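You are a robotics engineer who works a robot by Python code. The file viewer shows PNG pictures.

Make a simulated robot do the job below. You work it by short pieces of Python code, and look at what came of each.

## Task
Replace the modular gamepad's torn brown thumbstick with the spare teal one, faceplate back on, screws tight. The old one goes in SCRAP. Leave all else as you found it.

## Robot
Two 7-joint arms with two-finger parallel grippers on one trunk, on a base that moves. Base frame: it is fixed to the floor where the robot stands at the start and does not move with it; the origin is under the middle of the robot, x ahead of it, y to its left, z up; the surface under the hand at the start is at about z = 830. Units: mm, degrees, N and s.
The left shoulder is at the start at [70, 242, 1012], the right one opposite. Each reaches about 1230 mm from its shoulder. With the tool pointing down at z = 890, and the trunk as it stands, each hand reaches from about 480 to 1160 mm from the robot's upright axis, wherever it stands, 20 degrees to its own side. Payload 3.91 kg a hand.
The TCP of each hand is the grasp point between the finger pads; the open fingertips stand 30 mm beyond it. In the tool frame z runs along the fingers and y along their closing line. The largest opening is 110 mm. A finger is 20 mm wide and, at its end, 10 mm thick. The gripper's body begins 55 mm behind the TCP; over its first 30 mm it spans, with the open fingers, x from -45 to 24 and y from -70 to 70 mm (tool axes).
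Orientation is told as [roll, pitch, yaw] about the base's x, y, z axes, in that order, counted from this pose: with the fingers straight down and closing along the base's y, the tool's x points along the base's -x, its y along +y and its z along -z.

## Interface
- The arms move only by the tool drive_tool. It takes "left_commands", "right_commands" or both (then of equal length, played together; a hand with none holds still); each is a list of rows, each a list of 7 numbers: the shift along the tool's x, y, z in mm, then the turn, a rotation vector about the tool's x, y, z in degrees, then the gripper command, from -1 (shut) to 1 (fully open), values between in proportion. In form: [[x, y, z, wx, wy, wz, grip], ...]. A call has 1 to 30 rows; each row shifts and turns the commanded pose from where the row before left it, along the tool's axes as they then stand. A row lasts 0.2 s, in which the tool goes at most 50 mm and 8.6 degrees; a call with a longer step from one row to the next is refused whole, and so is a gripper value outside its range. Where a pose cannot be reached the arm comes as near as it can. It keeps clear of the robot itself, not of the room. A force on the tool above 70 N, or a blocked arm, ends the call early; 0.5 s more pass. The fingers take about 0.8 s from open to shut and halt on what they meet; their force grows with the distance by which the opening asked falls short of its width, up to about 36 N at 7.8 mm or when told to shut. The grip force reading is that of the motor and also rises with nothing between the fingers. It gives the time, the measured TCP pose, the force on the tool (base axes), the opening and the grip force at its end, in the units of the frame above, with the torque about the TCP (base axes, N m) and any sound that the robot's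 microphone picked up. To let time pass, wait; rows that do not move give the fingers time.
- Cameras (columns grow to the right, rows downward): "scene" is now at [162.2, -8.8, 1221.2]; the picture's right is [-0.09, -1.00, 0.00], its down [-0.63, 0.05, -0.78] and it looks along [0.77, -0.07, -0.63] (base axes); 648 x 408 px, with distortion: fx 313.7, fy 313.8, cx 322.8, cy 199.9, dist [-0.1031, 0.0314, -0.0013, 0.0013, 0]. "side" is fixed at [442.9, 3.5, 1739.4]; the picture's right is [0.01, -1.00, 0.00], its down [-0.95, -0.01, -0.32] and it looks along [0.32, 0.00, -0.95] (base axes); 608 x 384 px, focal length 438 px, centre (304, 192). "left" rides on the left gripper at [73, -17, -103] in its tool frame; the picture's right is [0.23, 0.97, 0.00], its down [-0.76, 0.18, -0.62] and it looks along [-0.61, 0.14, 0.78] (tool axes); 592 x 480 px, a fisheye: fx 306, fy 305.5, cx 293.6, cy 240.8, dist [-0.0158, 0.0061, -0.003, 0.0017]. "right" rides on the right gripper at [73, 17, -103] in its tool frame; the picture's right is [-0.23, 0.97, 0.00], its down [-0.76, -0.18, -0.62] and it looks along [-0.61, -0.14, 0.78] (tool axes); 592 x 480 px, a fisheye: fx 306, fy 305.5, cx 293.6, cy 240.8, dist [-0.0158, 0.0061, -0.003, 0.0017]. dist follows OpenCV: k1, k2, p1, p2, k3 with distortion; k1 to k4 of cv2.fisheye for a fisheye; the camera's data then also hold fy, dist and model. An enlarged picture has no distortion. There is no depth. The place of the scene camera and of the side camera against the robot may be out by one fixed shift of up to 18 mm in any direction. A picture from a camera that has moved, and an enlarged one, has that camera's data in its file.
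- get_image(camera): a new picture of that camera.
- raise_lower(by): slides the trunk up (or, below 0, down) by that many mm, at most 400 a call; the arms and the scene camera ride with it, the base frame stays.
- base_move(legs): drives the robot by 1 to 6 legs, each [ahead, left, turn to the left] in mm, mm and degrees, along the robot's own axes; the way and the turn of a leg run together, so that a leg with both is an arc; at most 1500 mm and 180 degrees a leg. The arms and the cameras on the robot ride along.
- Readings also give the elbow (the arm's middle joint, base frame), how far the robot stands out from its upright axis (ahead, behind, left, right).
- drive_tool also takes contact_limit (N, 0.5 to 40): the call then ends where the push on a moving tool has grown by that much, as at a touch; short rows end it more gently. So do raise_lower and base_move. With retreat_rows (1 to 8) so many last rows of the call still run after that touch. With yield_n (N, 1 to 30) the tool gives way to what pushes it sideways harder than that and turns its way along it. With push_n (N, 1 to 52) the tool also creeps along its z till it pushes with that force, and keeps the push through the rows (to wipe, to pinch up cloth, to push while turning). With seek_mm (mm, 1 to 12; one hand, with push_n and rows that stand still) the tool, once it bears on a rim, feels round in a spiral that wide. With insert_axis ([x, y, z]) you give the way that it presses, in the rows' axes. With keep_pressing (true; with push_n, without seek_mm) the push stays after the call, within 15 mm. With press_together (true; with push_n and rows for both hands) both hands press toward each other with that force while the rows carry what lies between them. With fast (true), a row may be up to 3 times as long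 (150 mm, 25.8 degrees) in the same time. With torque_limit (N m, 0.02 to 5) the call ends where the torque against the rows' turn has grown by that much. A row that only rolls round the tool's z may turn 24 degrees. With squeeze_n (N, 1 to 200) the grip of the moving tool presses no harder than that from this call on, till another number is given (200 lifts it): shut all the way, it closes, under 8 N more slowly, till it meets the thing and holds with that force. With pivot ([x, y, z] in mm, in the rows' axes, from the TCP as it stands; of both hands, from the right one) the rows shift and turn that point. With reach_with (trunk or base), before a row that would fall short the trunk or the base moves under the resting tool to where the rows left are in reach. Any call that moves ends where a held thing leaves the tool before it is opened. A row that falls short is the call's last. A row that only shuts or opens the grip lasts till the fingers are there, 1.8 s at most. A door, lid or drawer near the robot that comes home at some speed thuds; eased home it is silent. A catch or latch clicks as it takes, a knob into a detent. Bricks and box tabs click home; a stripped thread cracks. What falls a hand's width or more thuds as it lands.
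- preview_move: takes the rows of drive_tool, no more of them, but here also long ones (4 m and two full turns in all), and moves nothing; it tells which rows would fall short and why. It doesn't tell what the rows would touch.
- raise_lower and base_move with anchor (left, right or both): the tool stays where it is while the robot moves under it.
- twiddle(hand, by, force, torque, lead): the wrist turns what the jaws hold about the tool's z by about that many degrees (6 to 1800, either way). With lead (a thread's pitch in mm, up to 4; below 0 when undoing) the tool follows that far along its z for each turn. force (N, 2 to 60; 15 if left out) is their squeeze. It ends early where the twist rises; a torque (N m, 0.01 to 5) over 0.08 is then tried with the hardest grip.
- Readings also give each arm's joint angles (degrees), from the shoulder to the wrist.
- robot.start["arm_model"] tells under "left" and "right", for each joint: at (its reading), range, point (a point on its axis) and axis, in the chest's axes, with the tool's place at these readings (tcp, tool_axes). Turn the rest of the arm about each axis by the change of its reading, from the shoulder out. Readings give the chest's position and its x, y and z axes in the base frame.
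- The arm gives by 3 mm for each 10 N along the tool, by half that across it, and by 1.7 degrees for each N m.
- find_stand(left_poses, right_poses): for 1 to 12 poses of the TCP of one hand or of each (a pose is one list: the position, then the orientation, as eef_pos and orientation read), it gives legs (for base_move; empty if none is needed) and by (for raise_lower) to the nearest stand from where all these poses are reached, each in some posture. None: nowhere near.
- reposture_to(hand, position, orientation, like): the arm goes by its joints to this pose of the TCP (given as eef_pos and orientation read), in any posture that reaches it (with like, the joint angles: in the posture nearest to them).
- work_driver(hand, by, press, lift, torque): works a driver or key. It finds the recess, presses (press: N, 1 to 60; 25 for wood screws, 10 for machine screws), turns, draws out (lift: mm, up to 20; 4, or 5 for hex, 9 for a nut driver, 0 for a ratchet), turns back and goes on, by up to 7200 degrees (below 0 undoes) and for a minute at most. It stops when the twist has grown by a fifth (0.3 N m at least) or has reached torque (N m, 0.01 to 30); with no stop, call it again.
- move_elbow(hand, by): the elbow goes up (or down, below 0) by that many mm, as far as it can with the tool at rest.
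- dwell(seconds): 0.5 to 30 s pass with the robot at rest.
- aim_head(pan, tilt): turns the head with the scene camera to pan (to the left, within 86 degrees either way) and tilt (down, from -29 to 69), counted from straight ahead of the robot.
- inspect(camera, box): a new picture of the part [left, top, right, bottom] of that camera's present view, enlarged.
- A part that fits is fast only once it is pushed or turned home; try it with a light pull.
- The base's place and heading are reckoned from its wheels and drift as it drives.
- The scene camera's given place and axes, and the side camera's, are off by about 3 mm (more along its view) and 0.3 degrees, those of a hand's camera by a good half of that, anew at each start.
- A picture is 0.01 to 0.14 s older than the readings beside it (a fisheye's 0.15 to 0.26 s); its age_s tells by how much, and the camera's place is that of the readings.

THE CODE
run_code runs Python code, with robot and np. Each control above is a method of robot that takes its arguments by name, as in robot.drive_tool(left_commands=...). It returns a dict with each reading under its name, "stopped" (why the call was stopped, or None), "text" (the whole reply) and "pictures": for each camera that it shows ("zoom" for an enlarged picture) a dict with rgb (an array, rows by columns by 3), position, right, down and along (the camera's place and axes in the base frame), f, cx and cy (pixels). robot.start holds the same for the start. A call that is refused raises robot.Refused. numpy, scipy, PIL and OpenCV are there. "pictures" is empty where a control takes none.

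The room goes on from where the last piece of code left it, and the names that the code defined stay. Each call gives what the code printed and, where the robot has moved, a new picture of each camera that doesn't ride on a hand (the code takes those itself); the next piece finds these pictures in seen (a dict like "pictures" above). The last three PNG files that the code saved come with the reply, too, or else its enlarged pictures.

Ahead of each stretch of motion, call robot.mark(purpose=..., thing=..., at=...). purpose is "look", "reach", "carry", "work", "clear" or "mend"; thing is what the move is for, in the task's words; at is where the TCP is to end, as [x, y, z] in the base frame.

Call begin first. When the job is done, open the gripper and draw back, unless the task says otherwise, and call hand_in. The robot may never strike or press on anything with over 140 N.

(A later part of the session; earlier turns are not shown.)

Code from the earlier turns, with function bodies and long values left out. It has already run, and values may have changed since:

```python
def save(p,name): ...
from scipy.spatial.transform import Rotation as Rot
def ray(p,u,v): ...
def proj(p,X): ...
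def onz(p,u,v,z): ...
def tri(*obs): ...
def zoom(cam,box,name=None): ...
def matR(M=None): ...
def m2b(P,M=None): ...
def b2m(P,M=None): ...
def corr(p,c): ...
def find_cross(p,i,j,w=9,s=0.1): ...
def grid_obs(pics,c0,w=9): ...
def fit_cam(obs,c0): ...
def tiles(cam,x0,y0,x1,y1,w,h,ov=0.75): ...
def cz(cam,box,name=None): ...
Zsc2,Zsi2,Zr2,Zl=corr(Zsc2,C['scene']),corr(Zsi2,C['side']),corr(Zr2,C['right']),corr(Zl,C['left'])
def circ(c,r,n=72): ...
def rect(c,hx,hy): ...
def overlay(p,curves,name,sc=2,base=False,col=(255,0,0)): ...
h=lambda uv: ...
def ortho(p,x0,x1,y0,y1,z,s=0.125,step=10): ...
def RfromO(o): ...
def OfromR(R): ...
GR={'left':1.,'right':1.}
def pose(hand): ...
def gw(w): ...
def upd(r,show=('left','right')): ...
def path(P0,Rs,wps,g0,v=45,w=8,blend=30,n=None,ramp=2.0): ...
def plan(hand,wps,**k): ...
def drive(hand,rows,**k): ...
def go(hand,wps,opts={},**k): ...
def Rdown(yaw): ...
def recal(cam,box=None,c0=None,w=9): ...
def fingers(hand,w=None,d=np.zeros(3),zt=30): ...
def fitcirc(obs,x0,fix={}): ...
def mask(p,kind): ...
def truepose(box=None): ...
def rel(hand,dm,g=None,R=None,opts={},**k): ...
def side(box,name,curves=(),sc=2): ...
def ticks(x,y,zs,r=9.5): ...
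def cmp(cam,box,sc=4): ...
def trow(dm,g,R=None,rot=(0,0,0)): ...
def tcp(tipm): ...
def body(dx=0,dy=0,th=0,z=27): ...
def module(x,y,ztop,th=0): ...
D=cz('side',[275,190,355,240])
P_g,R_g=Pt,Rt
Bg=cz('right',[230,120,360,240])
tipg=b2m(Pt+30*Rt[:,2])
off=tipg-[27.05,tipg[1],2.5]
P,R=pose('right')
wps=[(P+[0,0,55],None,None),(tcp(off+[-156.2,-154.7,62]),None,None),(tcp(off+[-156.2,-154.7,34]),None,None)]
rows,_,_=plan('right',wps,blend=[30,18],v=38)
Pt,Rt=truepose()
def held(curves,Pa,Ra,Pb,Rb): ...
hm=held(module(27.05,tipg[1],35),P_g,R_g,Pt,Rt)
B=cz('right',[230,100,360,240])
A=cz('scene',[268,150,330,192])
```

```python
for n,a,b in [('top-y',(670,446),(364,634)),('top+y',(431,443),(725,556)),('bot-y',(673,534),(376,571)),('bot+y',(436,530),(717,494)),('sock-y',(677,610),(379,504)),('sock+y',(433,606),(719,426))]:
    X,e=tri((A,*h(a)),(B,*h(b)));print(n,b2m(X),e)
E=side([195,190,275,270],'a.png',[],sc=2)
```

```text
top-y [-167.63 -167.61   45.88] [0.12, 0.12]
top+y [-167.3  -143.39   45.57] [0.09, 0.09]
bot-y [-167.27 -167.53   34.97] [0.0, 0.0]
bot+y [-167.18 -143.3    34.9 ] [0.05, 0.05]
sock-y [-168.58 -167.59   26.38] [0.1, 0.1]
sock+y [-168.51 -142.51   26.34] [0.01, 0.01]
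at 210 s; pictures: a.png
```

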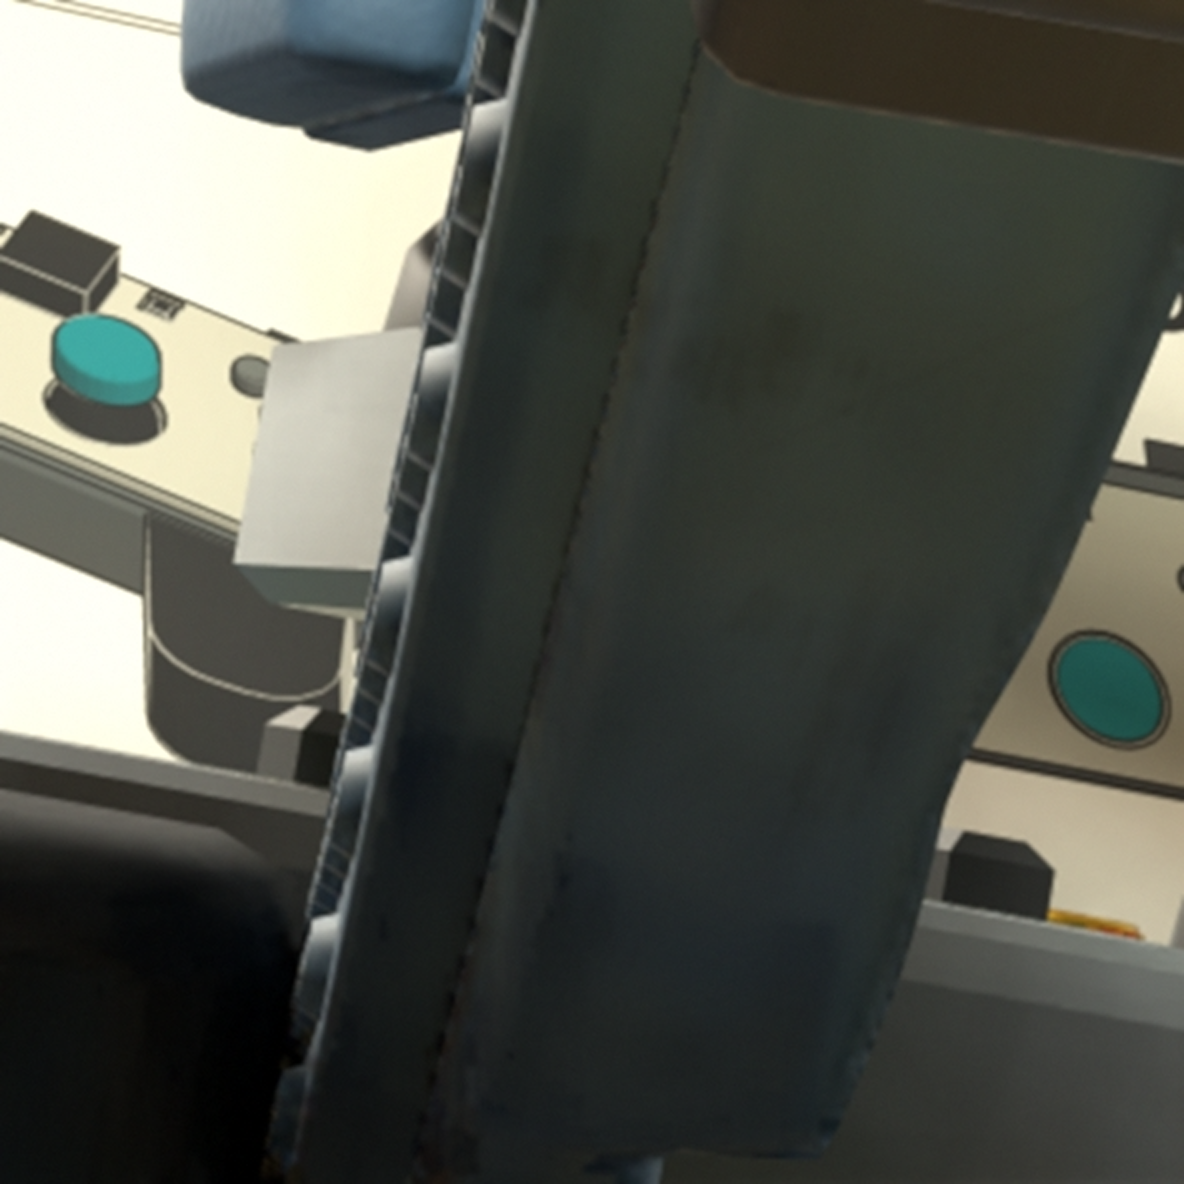

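```python
drive('right',[trow([-0.4,0.2,-3.2],-1),trow([-0.4,0.2,-2.8],-1),trow([0,0,-0.4],-1),trow([0,0,0],-1)])
Pt,Rt=truepose()
B=cz('right',[230,100,360,240]);overlay(B,[],'b.png')
recal('scene');A=cz('scene',[268,150,330,192]);overlay(A,[],'c.png')
```

```text
left p [633.7  65.  866. ] o [  0.6 -55.1 -25.6] F [-0.1 -0.5 -1.7] T [ 0.05  0.06 -0.05] w 36.4 gf 35.5
right p [677.5  12.9 917.1] o [ 0.2 -0.3 -6.7] F [1.5 0.  0.6] T [ 0.01  0.01 -0.02] w 17.9 gf 36.2
time_s: 211.3 | right joints allow a turn about the tool's z of: [290.0, -80.0] | stopped: None
right 41 [ 0.12 -0.11 -1.53  0.01  0.17  0.05] 0.061
true TCP (mat) [-156.21 -155.17   79.81] tip [-156.05 -155.03   49.81] err [ 2.49 -0.08 -2.29] o [ 0.25 -0.32 -6.61]
scene 41 [-11.01   9.88   2.1   -0.03  -0.42   0.01] 0.071
at 211 s; pictures: scene, side, b.png, c.png
```

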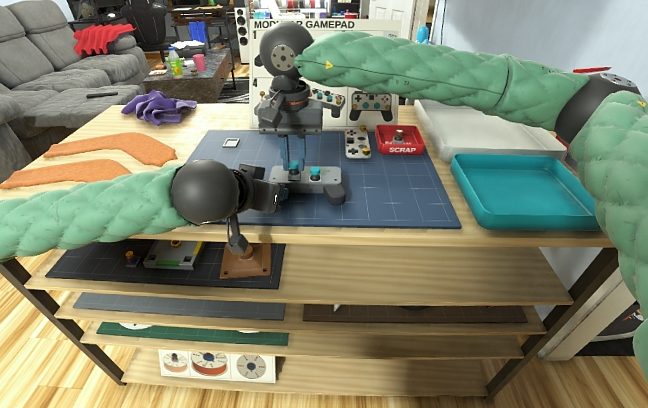

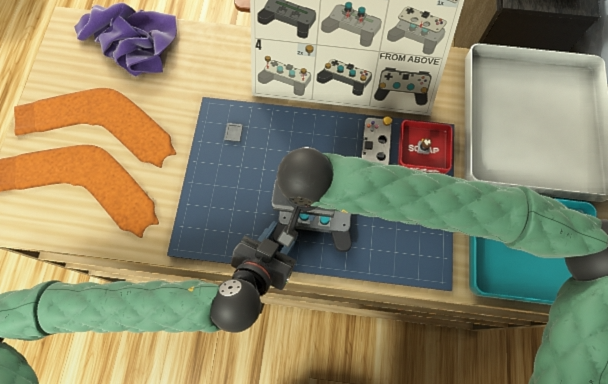

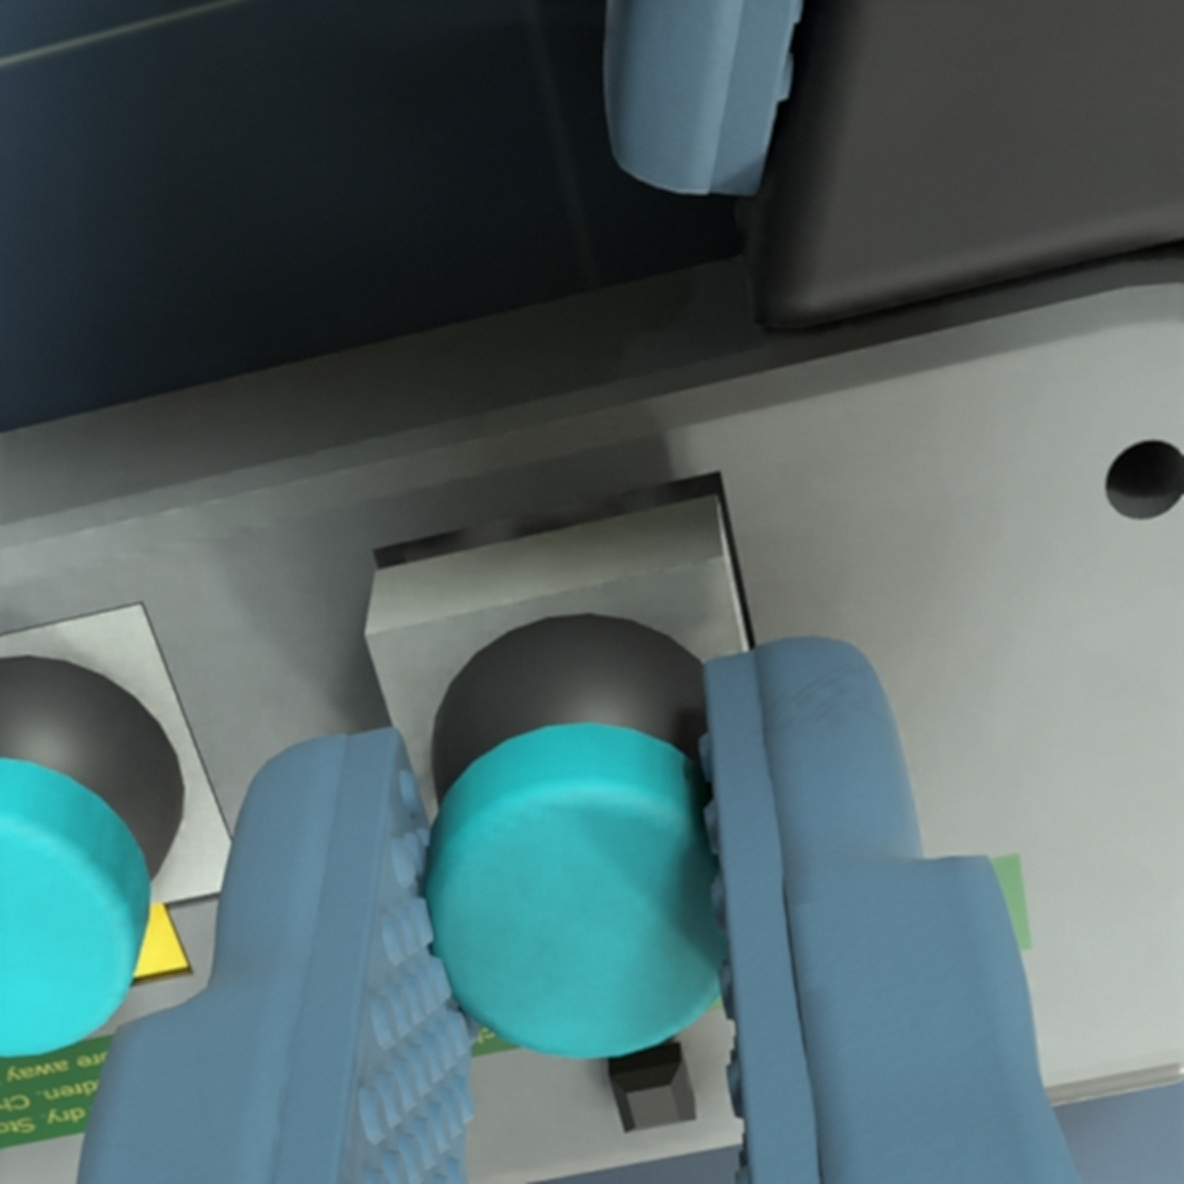

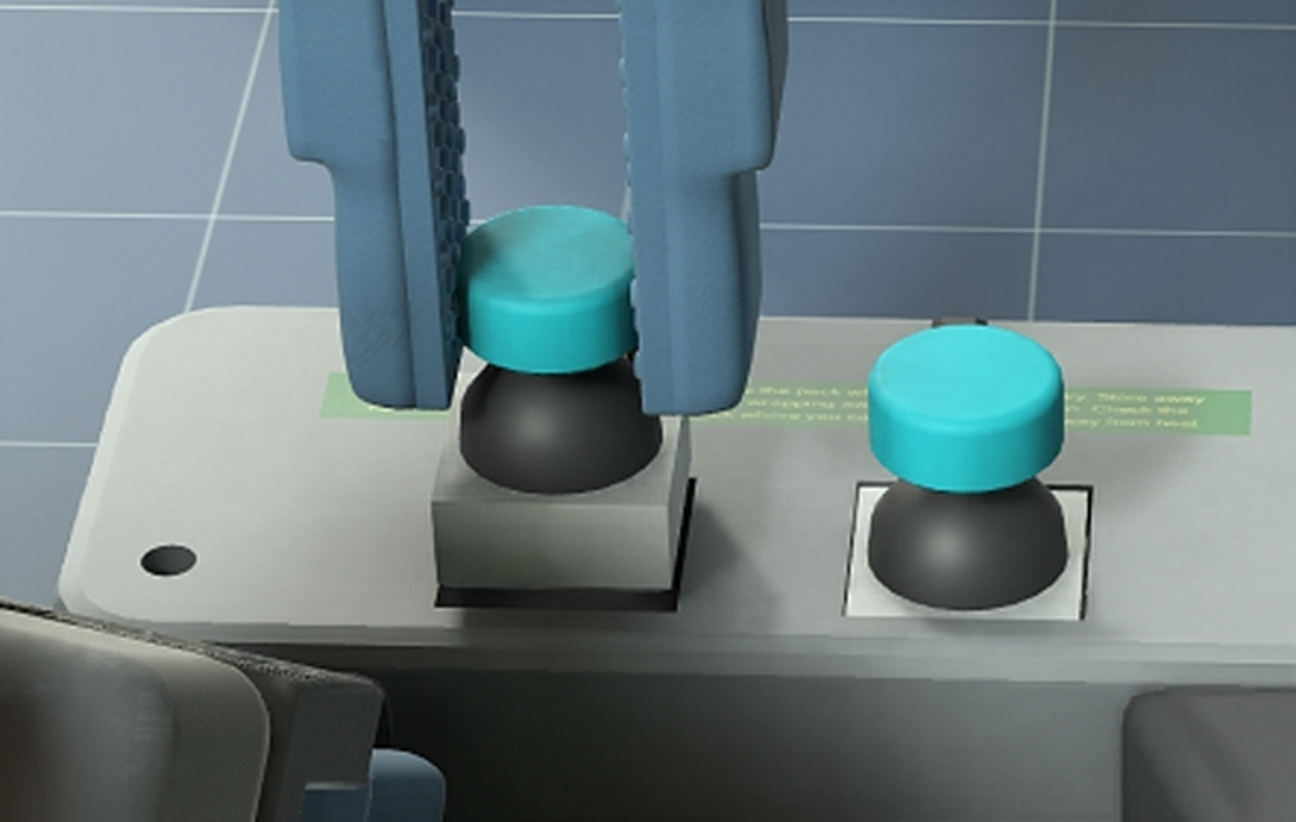

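```python
drive('right',[trow([0.05,0.25,-1.5],-1),trow([0,0,-1.5],-1),trow([0,0,-1.5],-1)]+[trow([0,0,-2.5],-1)]*3+[trow([0,0,-1.2],-1)]*3,contact_limit=7)
Pt,Rt=truepose()
B=cz('right',[230,100,360,240]);overlay(B,[],'b.png',sc=1)
recal('scene');A=cz('scene',[268,150,330,192]);overlay(A,[],'c.png')
```

```text
left p [633.6  65.  865.7] o [  0.5 -55.2 -25.2] F [-1.1  0.1 -4. ] T [-0.01  0.04 -0.06] w 36.4 gf 35.9
right p [677.9  14.2 903.1] o [ 0.2 -0.3 -6.7] F [0.7 0.  4.7] T [-0.01  0.01 -0.01] w 17.9 gf 35.9
time_s: 213.3 | right joints allow a turn about the tool's z of: [260.0, -80.0] | stopped: None
right 34 [ 0.08  0.26 -1.84 -0.01  0.1   0.05] 0.053
true TCP (mat) [-156.49 -155.56   65.79] tip [-156.28 -155.44   35.79] err [ 1.77 -1.75 -2.31] o [ 0.24 -0.39 -6.62]
scene 40 [-11.02   9.89   2.09  -0.04  -0.42   0.01] 0.074
at 213 s; pictures: scene, side, b.png, c.png
```

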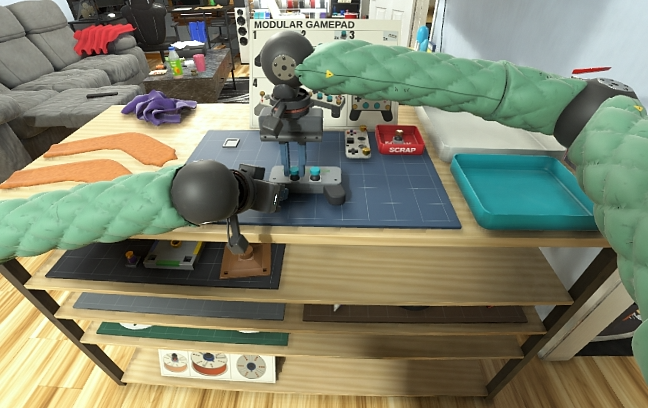

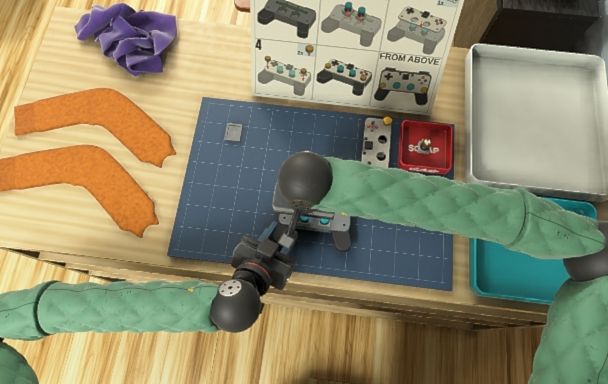

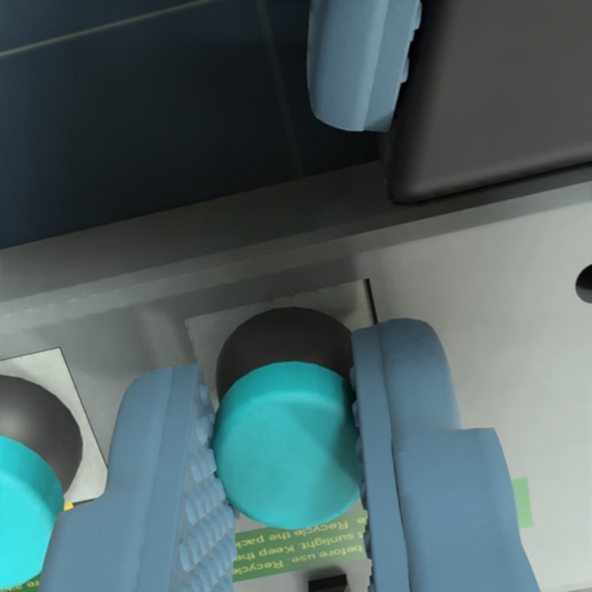

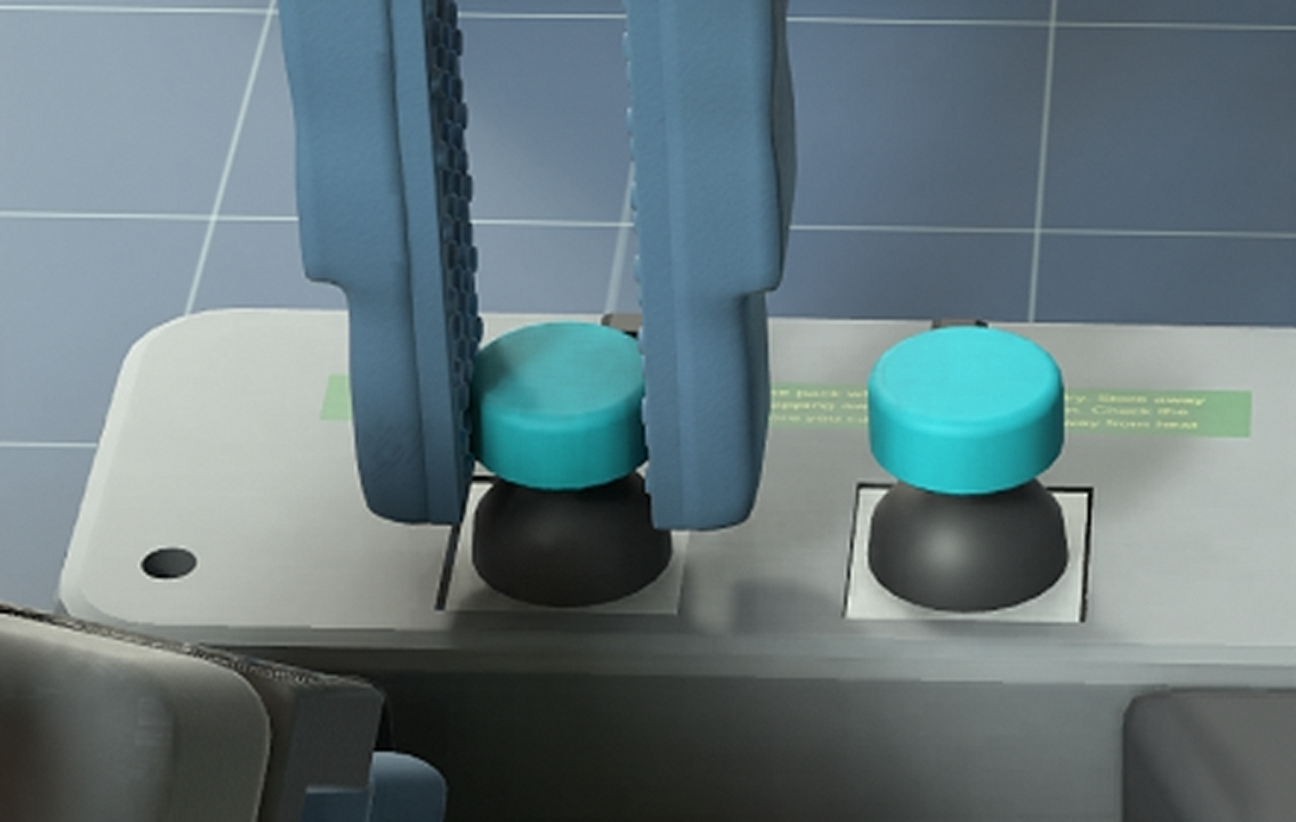

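```python
robot.mark(purpose='work',thing='spare teal thumbstick (press home)',at=list(map(float,pose('right')[0])))
r=drive('right',[trow([0.05,0.2,-1.3],-1),trow([0.05,0.2,-1.3],-1),trow([0,0,-1.0],-1),trow([0,0,0],-1),trow([0,0,0],-1)],contact_limit=16)
print(r.get('right_mean force'))
Pt,Rt=truepose()
recal('scene');A=cz('scene',[268,150,330,192]);overlay(A,[],'c.png')
```

```text
left p [634.1  65.  864.8] o [  0.5 -55.2 -25.3] F [-1.6  0.7 -4.3] T [-0.02  0.04 -0.01] w 36.4 gf 35.3
right p [677.8  14.2 902.8] o [ 0.2 -0.4 -6.7] F [-0.5 -0.6 14.1] T [-0.03 -0.03 -0.01] w 17.9 gf 36.1
time_s: 214.5 | right joints allow a turn about the tool's z of: [260.0, -80.0] | stopped: None
[-0.17, 0.32, 13.24]
right 34 [ 0.28 -0.03 -1.12  0.05  0.16  0.06] 0.051
true TCP (mat) [-156.83 -155.41   65.24] tip [-156.61 -155.25   35.24] err [ 1.54 -1.55 -2.56] o [ 0.29 -0.42 -6.61]
scene 40 [-11.03   9.92   2.08  -0.04  -0.42   0.01] 0.067
at 215 s; pictures: scene, side, c.png
```

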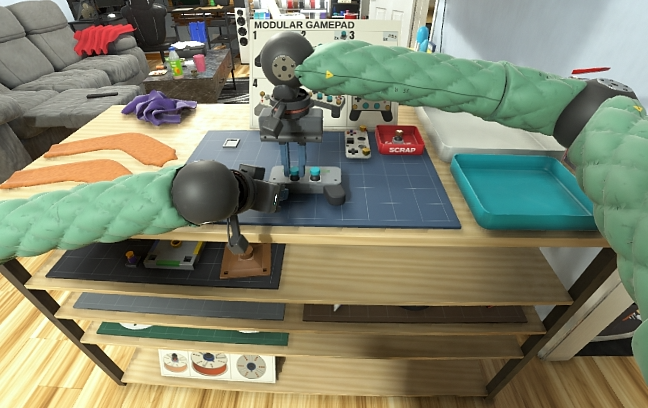

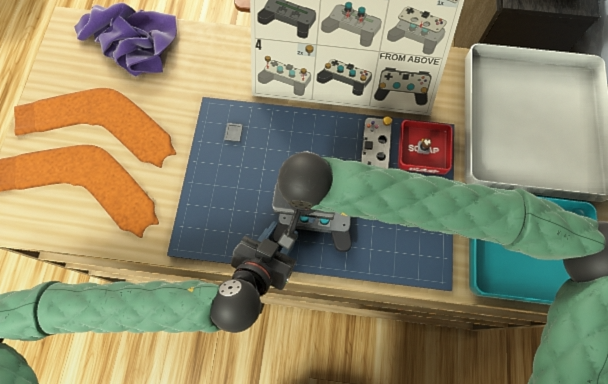

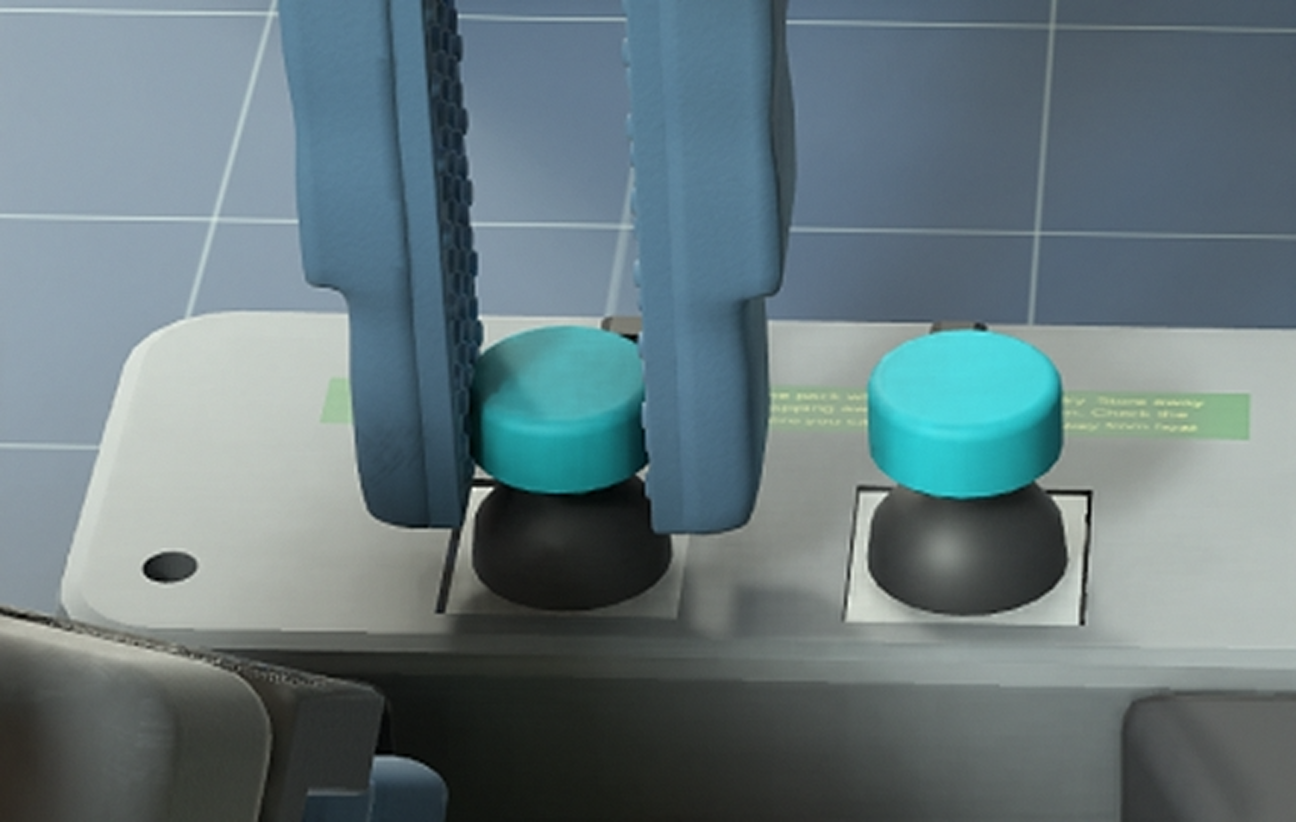

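```python
robot.mark(purpose='work',thing='spare teal thumbstick (light pull)',at=list(map(float,pose('right')[0])))
r=drive('right',[trow([0,0,2.5],-1),trow([0,0,2.2],-1),trow([0,0,1.0],-1),trow([0,0,1.0],-1),trow([0,0,0],-1),trow([0,0,0],-1),trow([0,0,0],-1)])
print(r.get('right_mean force'),r.get('left_mean force'))
Pt,Rt=truepose()
recal('scene');A=cz('scene',[268,150,330,192]);overlay(A,[],'c.png')
```

```text
left p [634.3  64.9 865.1] o [  0.6 -55.1 -25.5] F [-0.7 -0.6 -1.5] T [ 0.02  0.01 -0.07] w 36.4 gf 35.8
right p [677.5  12.6 904.2] o [ 0.2 -0.3 -6.7] F [-0.3 -0.2 -0.7] T [ 0.   -0.02  0.02] w 17.9 gf 36.1
time_s: 216.0 | right joints allow a turn about the tool's z of: [260.0, -80.0] | stopped: None
[0.08, 0.35, 0.04] [-0.19, -0.29, -1.97]
right 34 [ 0.04 -0.39 -1.2  -0.02  0.1   0.05] 0.051
true TCP (mat) [-156.32 -155.61   67.34] tip [-156.12 -155.49   37.34] err [ 2.33 -0.21 -1.86] o [ 0.23 -0.39 -6.62]
scene 40 [-11.03   9.9    2.14  -0.04  -0.42   0.01] 0.07
at 216 s; pictures: scene, side, c.png
```

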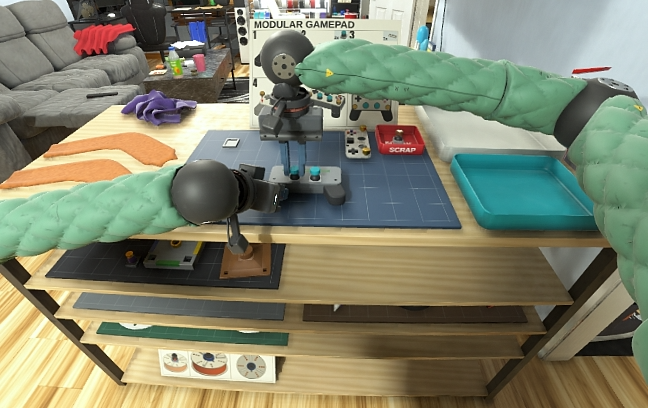

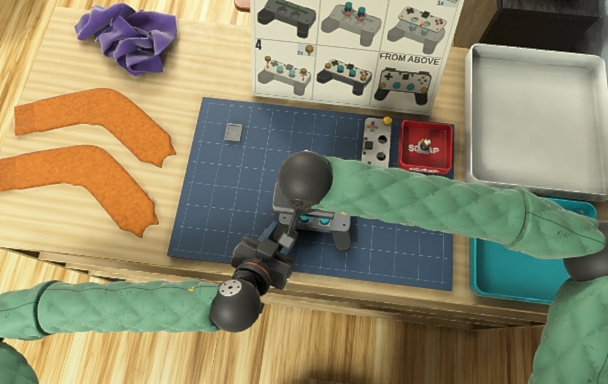

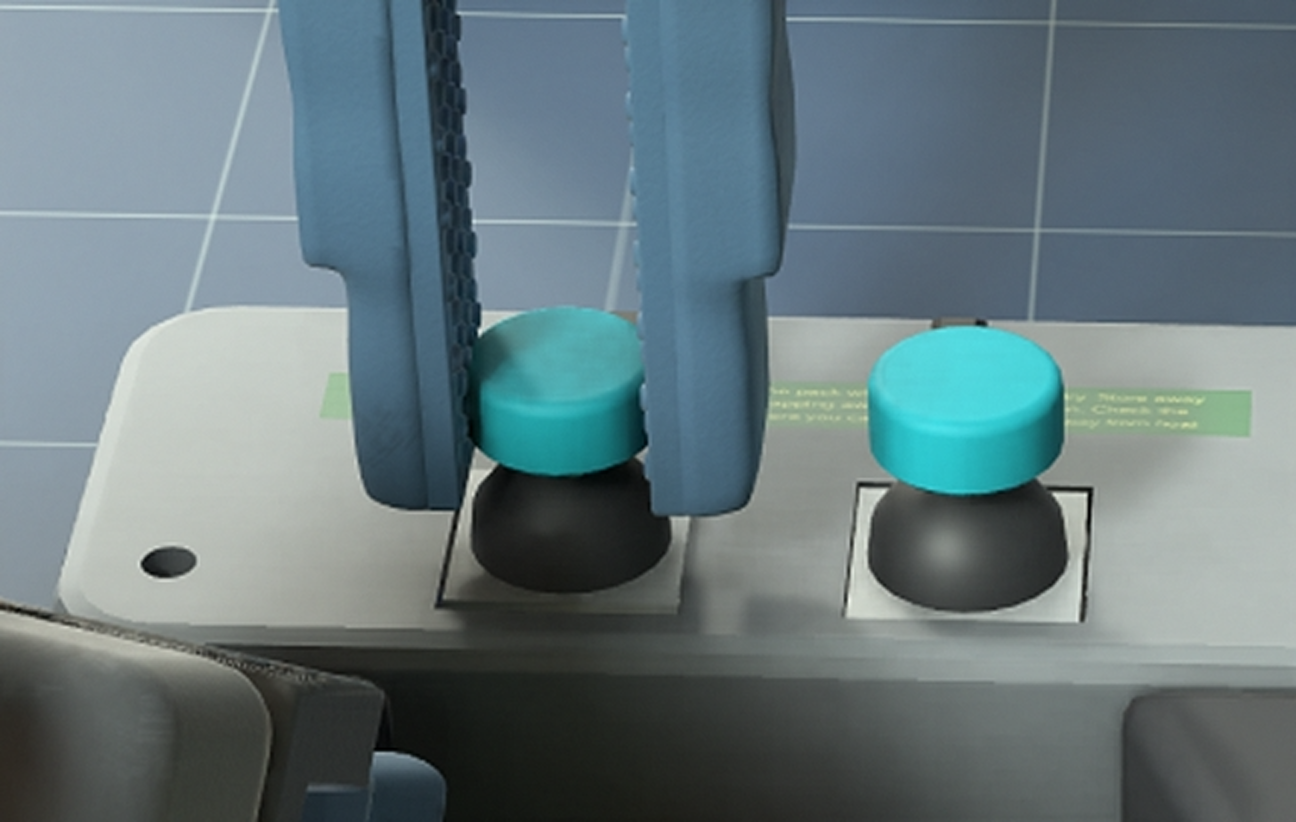

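```python
robot.mark(purpose='work',thing='spare teal thumbstick (press home)',at=list(map(float,pose('right')[0]-[0,0,2])))
r=drive('right',[trow([0.1,0.5,-1.0],-1),trow([0,0,-1.5],-1),trow([0,0,-2.5],-1),trow([0,0,-2.5],-1),trow([0,0,-2.0],-1),trow([0,0,0],-1),trow([0,0,0],-1)],contact_limit=28)
print(r.get('right_mean force'),r.get('left_mean force'))
Pt,Rt=truepose()
recal('scene');A=cz('scene',[268,150,330,192]);overlay(A,[],'c.png')
def plate(x,y,z,th):
    c=[rect([0,0,10],8.5,8.5),rect([-18,0,0],30,71)]
    for s in(1,-1): c+=[circ([-30,21*s,0],11),rect([7,18*s,0],3.3,3.3),circ([-35,62*s,13.5],9)]
    Rz=Rot.from_euler('z',th,degrees=True).as_matrix()
    return [q@Rz.T+[x,y,z] for q in c]
D=cz('side',[340,110,420,185]);overlay(D,plate(30,-275.7,9,90),'a.png',sc=3)
```

```text
left p [634.3  65.  864.8] o [  0.5 -55.2 -25.2] F [ 0.8 -0.4 -2.7] T [-0.12  0.11 -0.34] w 36.4 gf 35.7
right p [677.8  13.8 902.2] o [ 0.2 -0.3 -6.7] F [-0.1  0.5 16.9] T [-0.07  0.01  0.01] w 17.9 gf 35.8
time_s: 217.6 | right joints allow a turn about the tool's z of: [260.0, -80.0] | stopped: None
[-1.18, -0.22, 17.81] [0.33, -0.03, -3.06]
right 34 [-0.5  -0.73 -1.23 -0.02  0.19 -0.03] 0.053
true TCP (mat) [-156.66 -154.88   65.09] tip [-156.5  -154.76   35.09] err [ 1.78 -0.65 -2.11] o [ 0.23 -0.3  -6.7 ]
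scene 40 [-10.98   9.9    2.05  -0.04  -0.42   0.01] 0.071
at 218 s; pictures: scene, side, c.png, a.png
```

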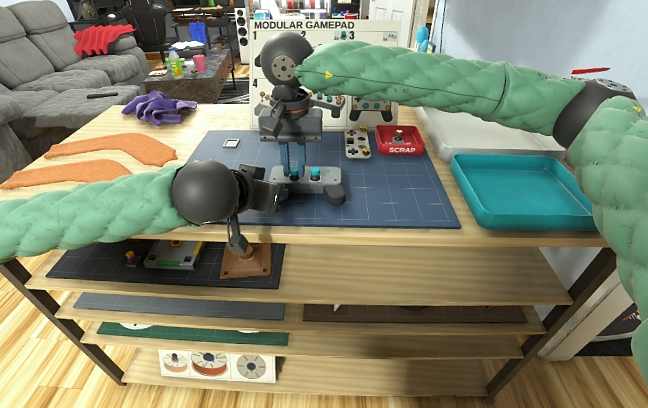

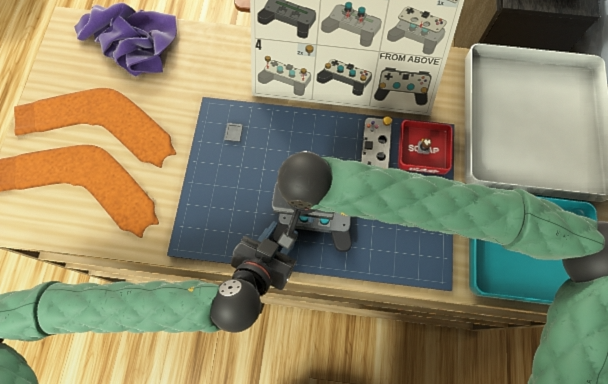

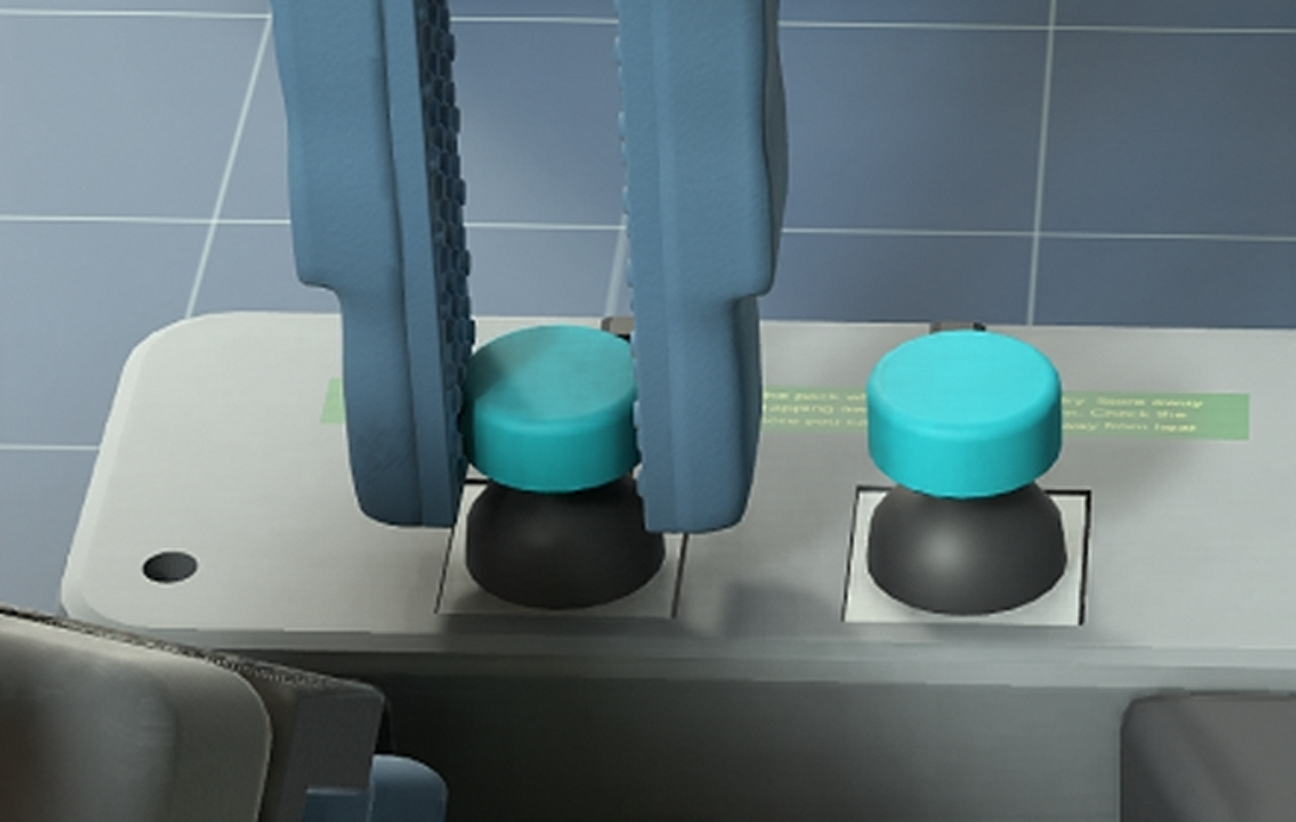

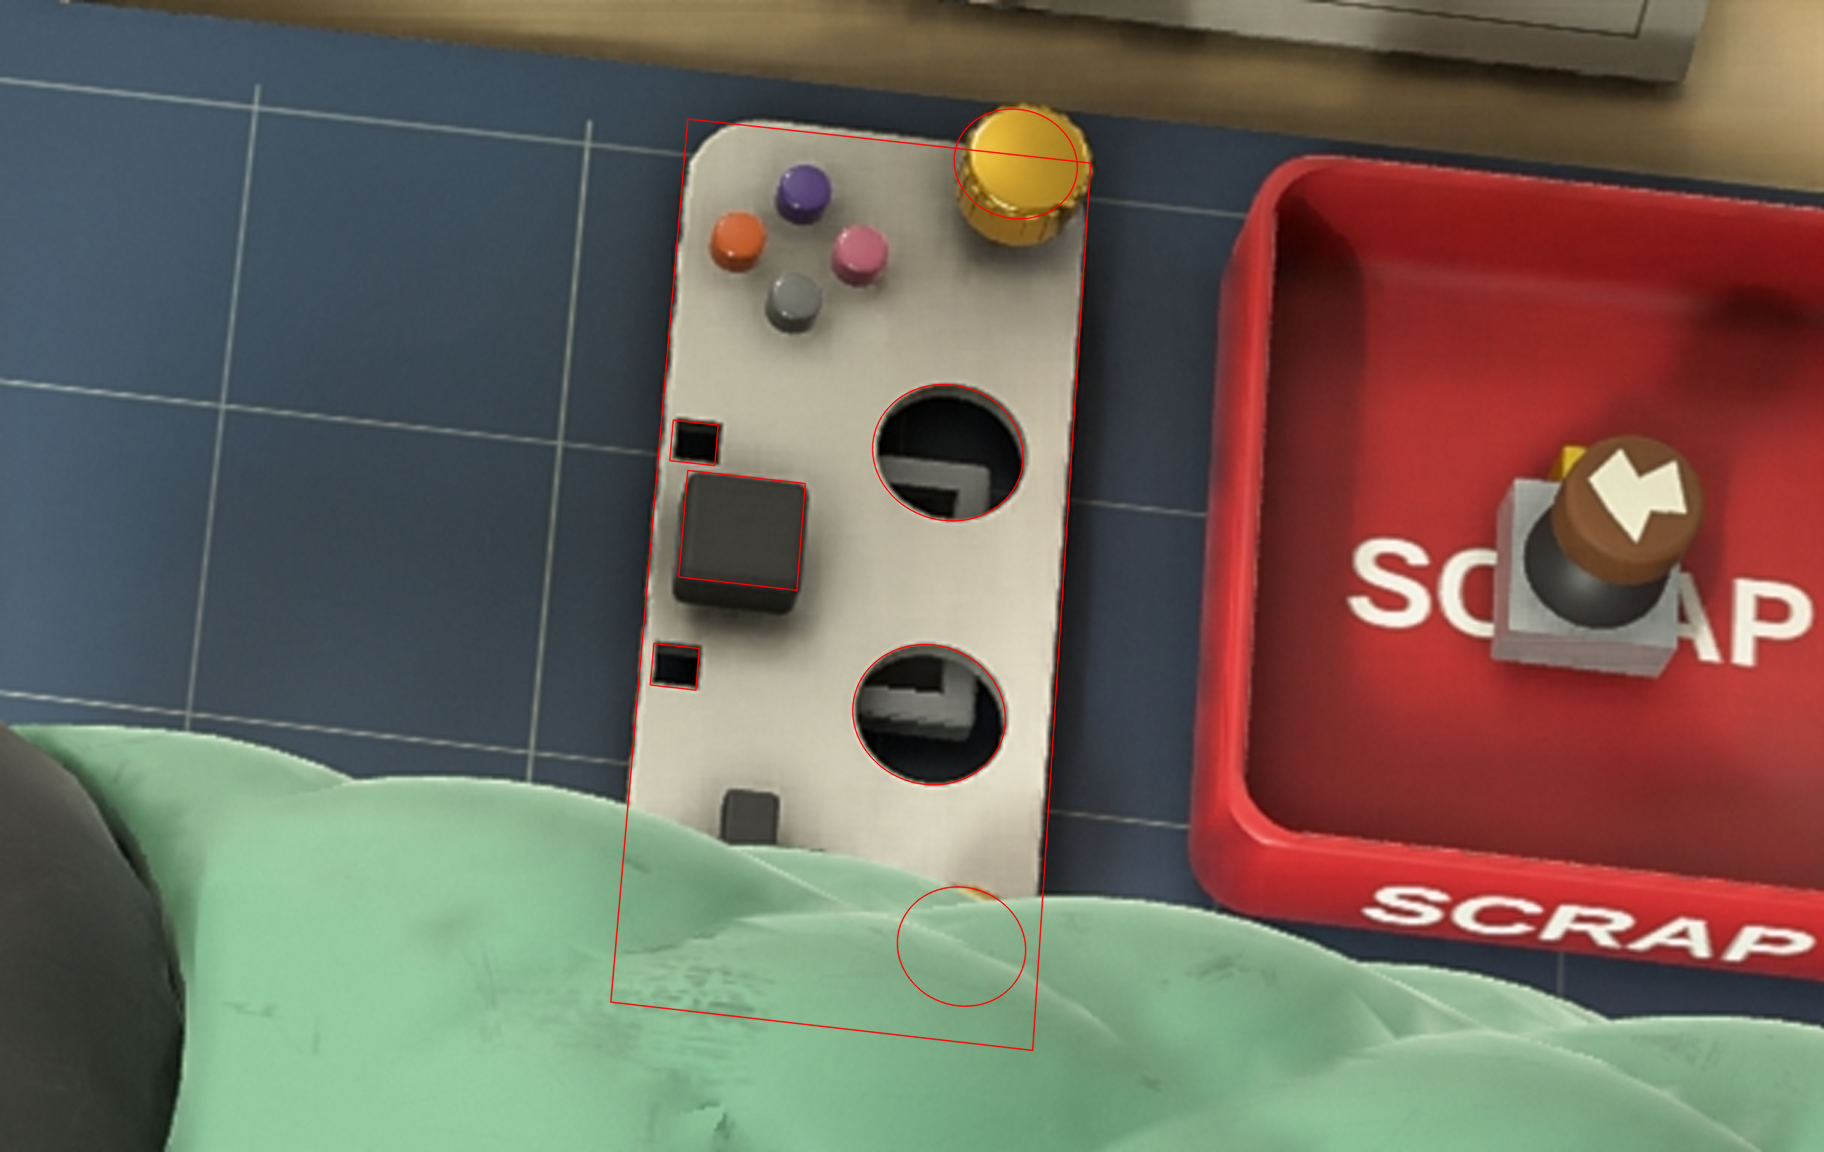

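```python
P,R=pose('right')
robot.mark(purpose='clear',thing='spare teal thumbstick',at=list(map(float,P+[0,0,30])))
drive('right',[trow([0,0,2.5],-1),trow([0,0,2.3],-1),[0,0,0,0,0,0,gw(28)]])
P,R=pose('right');err=np.array([1.3,-0.8,-2.2])
robot.mark(purpose='reach',thing='faceplate (by its middle block)',at=list(map(float,tcp([30,-275.8,10.5]))))
wps=[(P+[0,0,32],None,None),(tcp([30,-275.8,58]),Rdown(-6.6),None),(tcp([30,-275.8,25]),None,None)]
rows,_,_=plan('right',wps,blend=[15,20],v=40);drive('right',rows+[[0,0,0.4,0,0,0,gw(28)]])
Pt,Rt=truepose()
B=cz('right',[170,80,400,270]);overlay(B,plate(30,-275.8,9,90),'a.png')
D=cz('side',[275,190,355,240]);overlay(D,body(-0.2,-1.0,z=26.5),'b.png')
E=side([140,190,290,280],'c.png',[],sc=2)
```

```text
left p [634.3  64.9 865.2] o [  0.7 -55.1 -25.5] F [-0.1 -0.1 -2.2] T [ 0.1   0.09 -0.03] w 36.4 gf 35.9
right p [677.7  14.3 899.5] o [ 0.1 -0.2 -6.7] F [-0.4  0.3 -0.9] T [ 0.02 -0.02  0.01] w 28.3 gf 0.0
time_s: 218.7 | right joints allow a turn about the tool's z of: [260.0, -80.0] | stopped: None
left p [634.3  64.6 865.1] o [  0.7 -55.1 -25.4] F [ 0.  -0.7 -2.4] T [ 0.09  0.1  -0.02] w 36.4 gf 35.8
right p [ 849.8 -127.5  891.5] o [ 0.2  0.1 -6.8] F [-0.7  0.2 -0.1] T [ 0.    0.01 -0.02] w 28.3 gf 0.0
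time_s: 221.4 | right joints allow a turn about the tool's z of: [290.0, -50.0] | stopped: None
right 24 [ 0.23 -2.2  -0.79  0.01  0.09 -0.  ] 0.06
true TCP (mat) [  30.73 -277.39   55.12] tip [  30.73 -277.26   25.12] err [ 1.85 -2.59 -1.38] o [ 0.26  0.   -6.77]
at 221 s; pictures: scene, side, a.png, b.png, c.png
```

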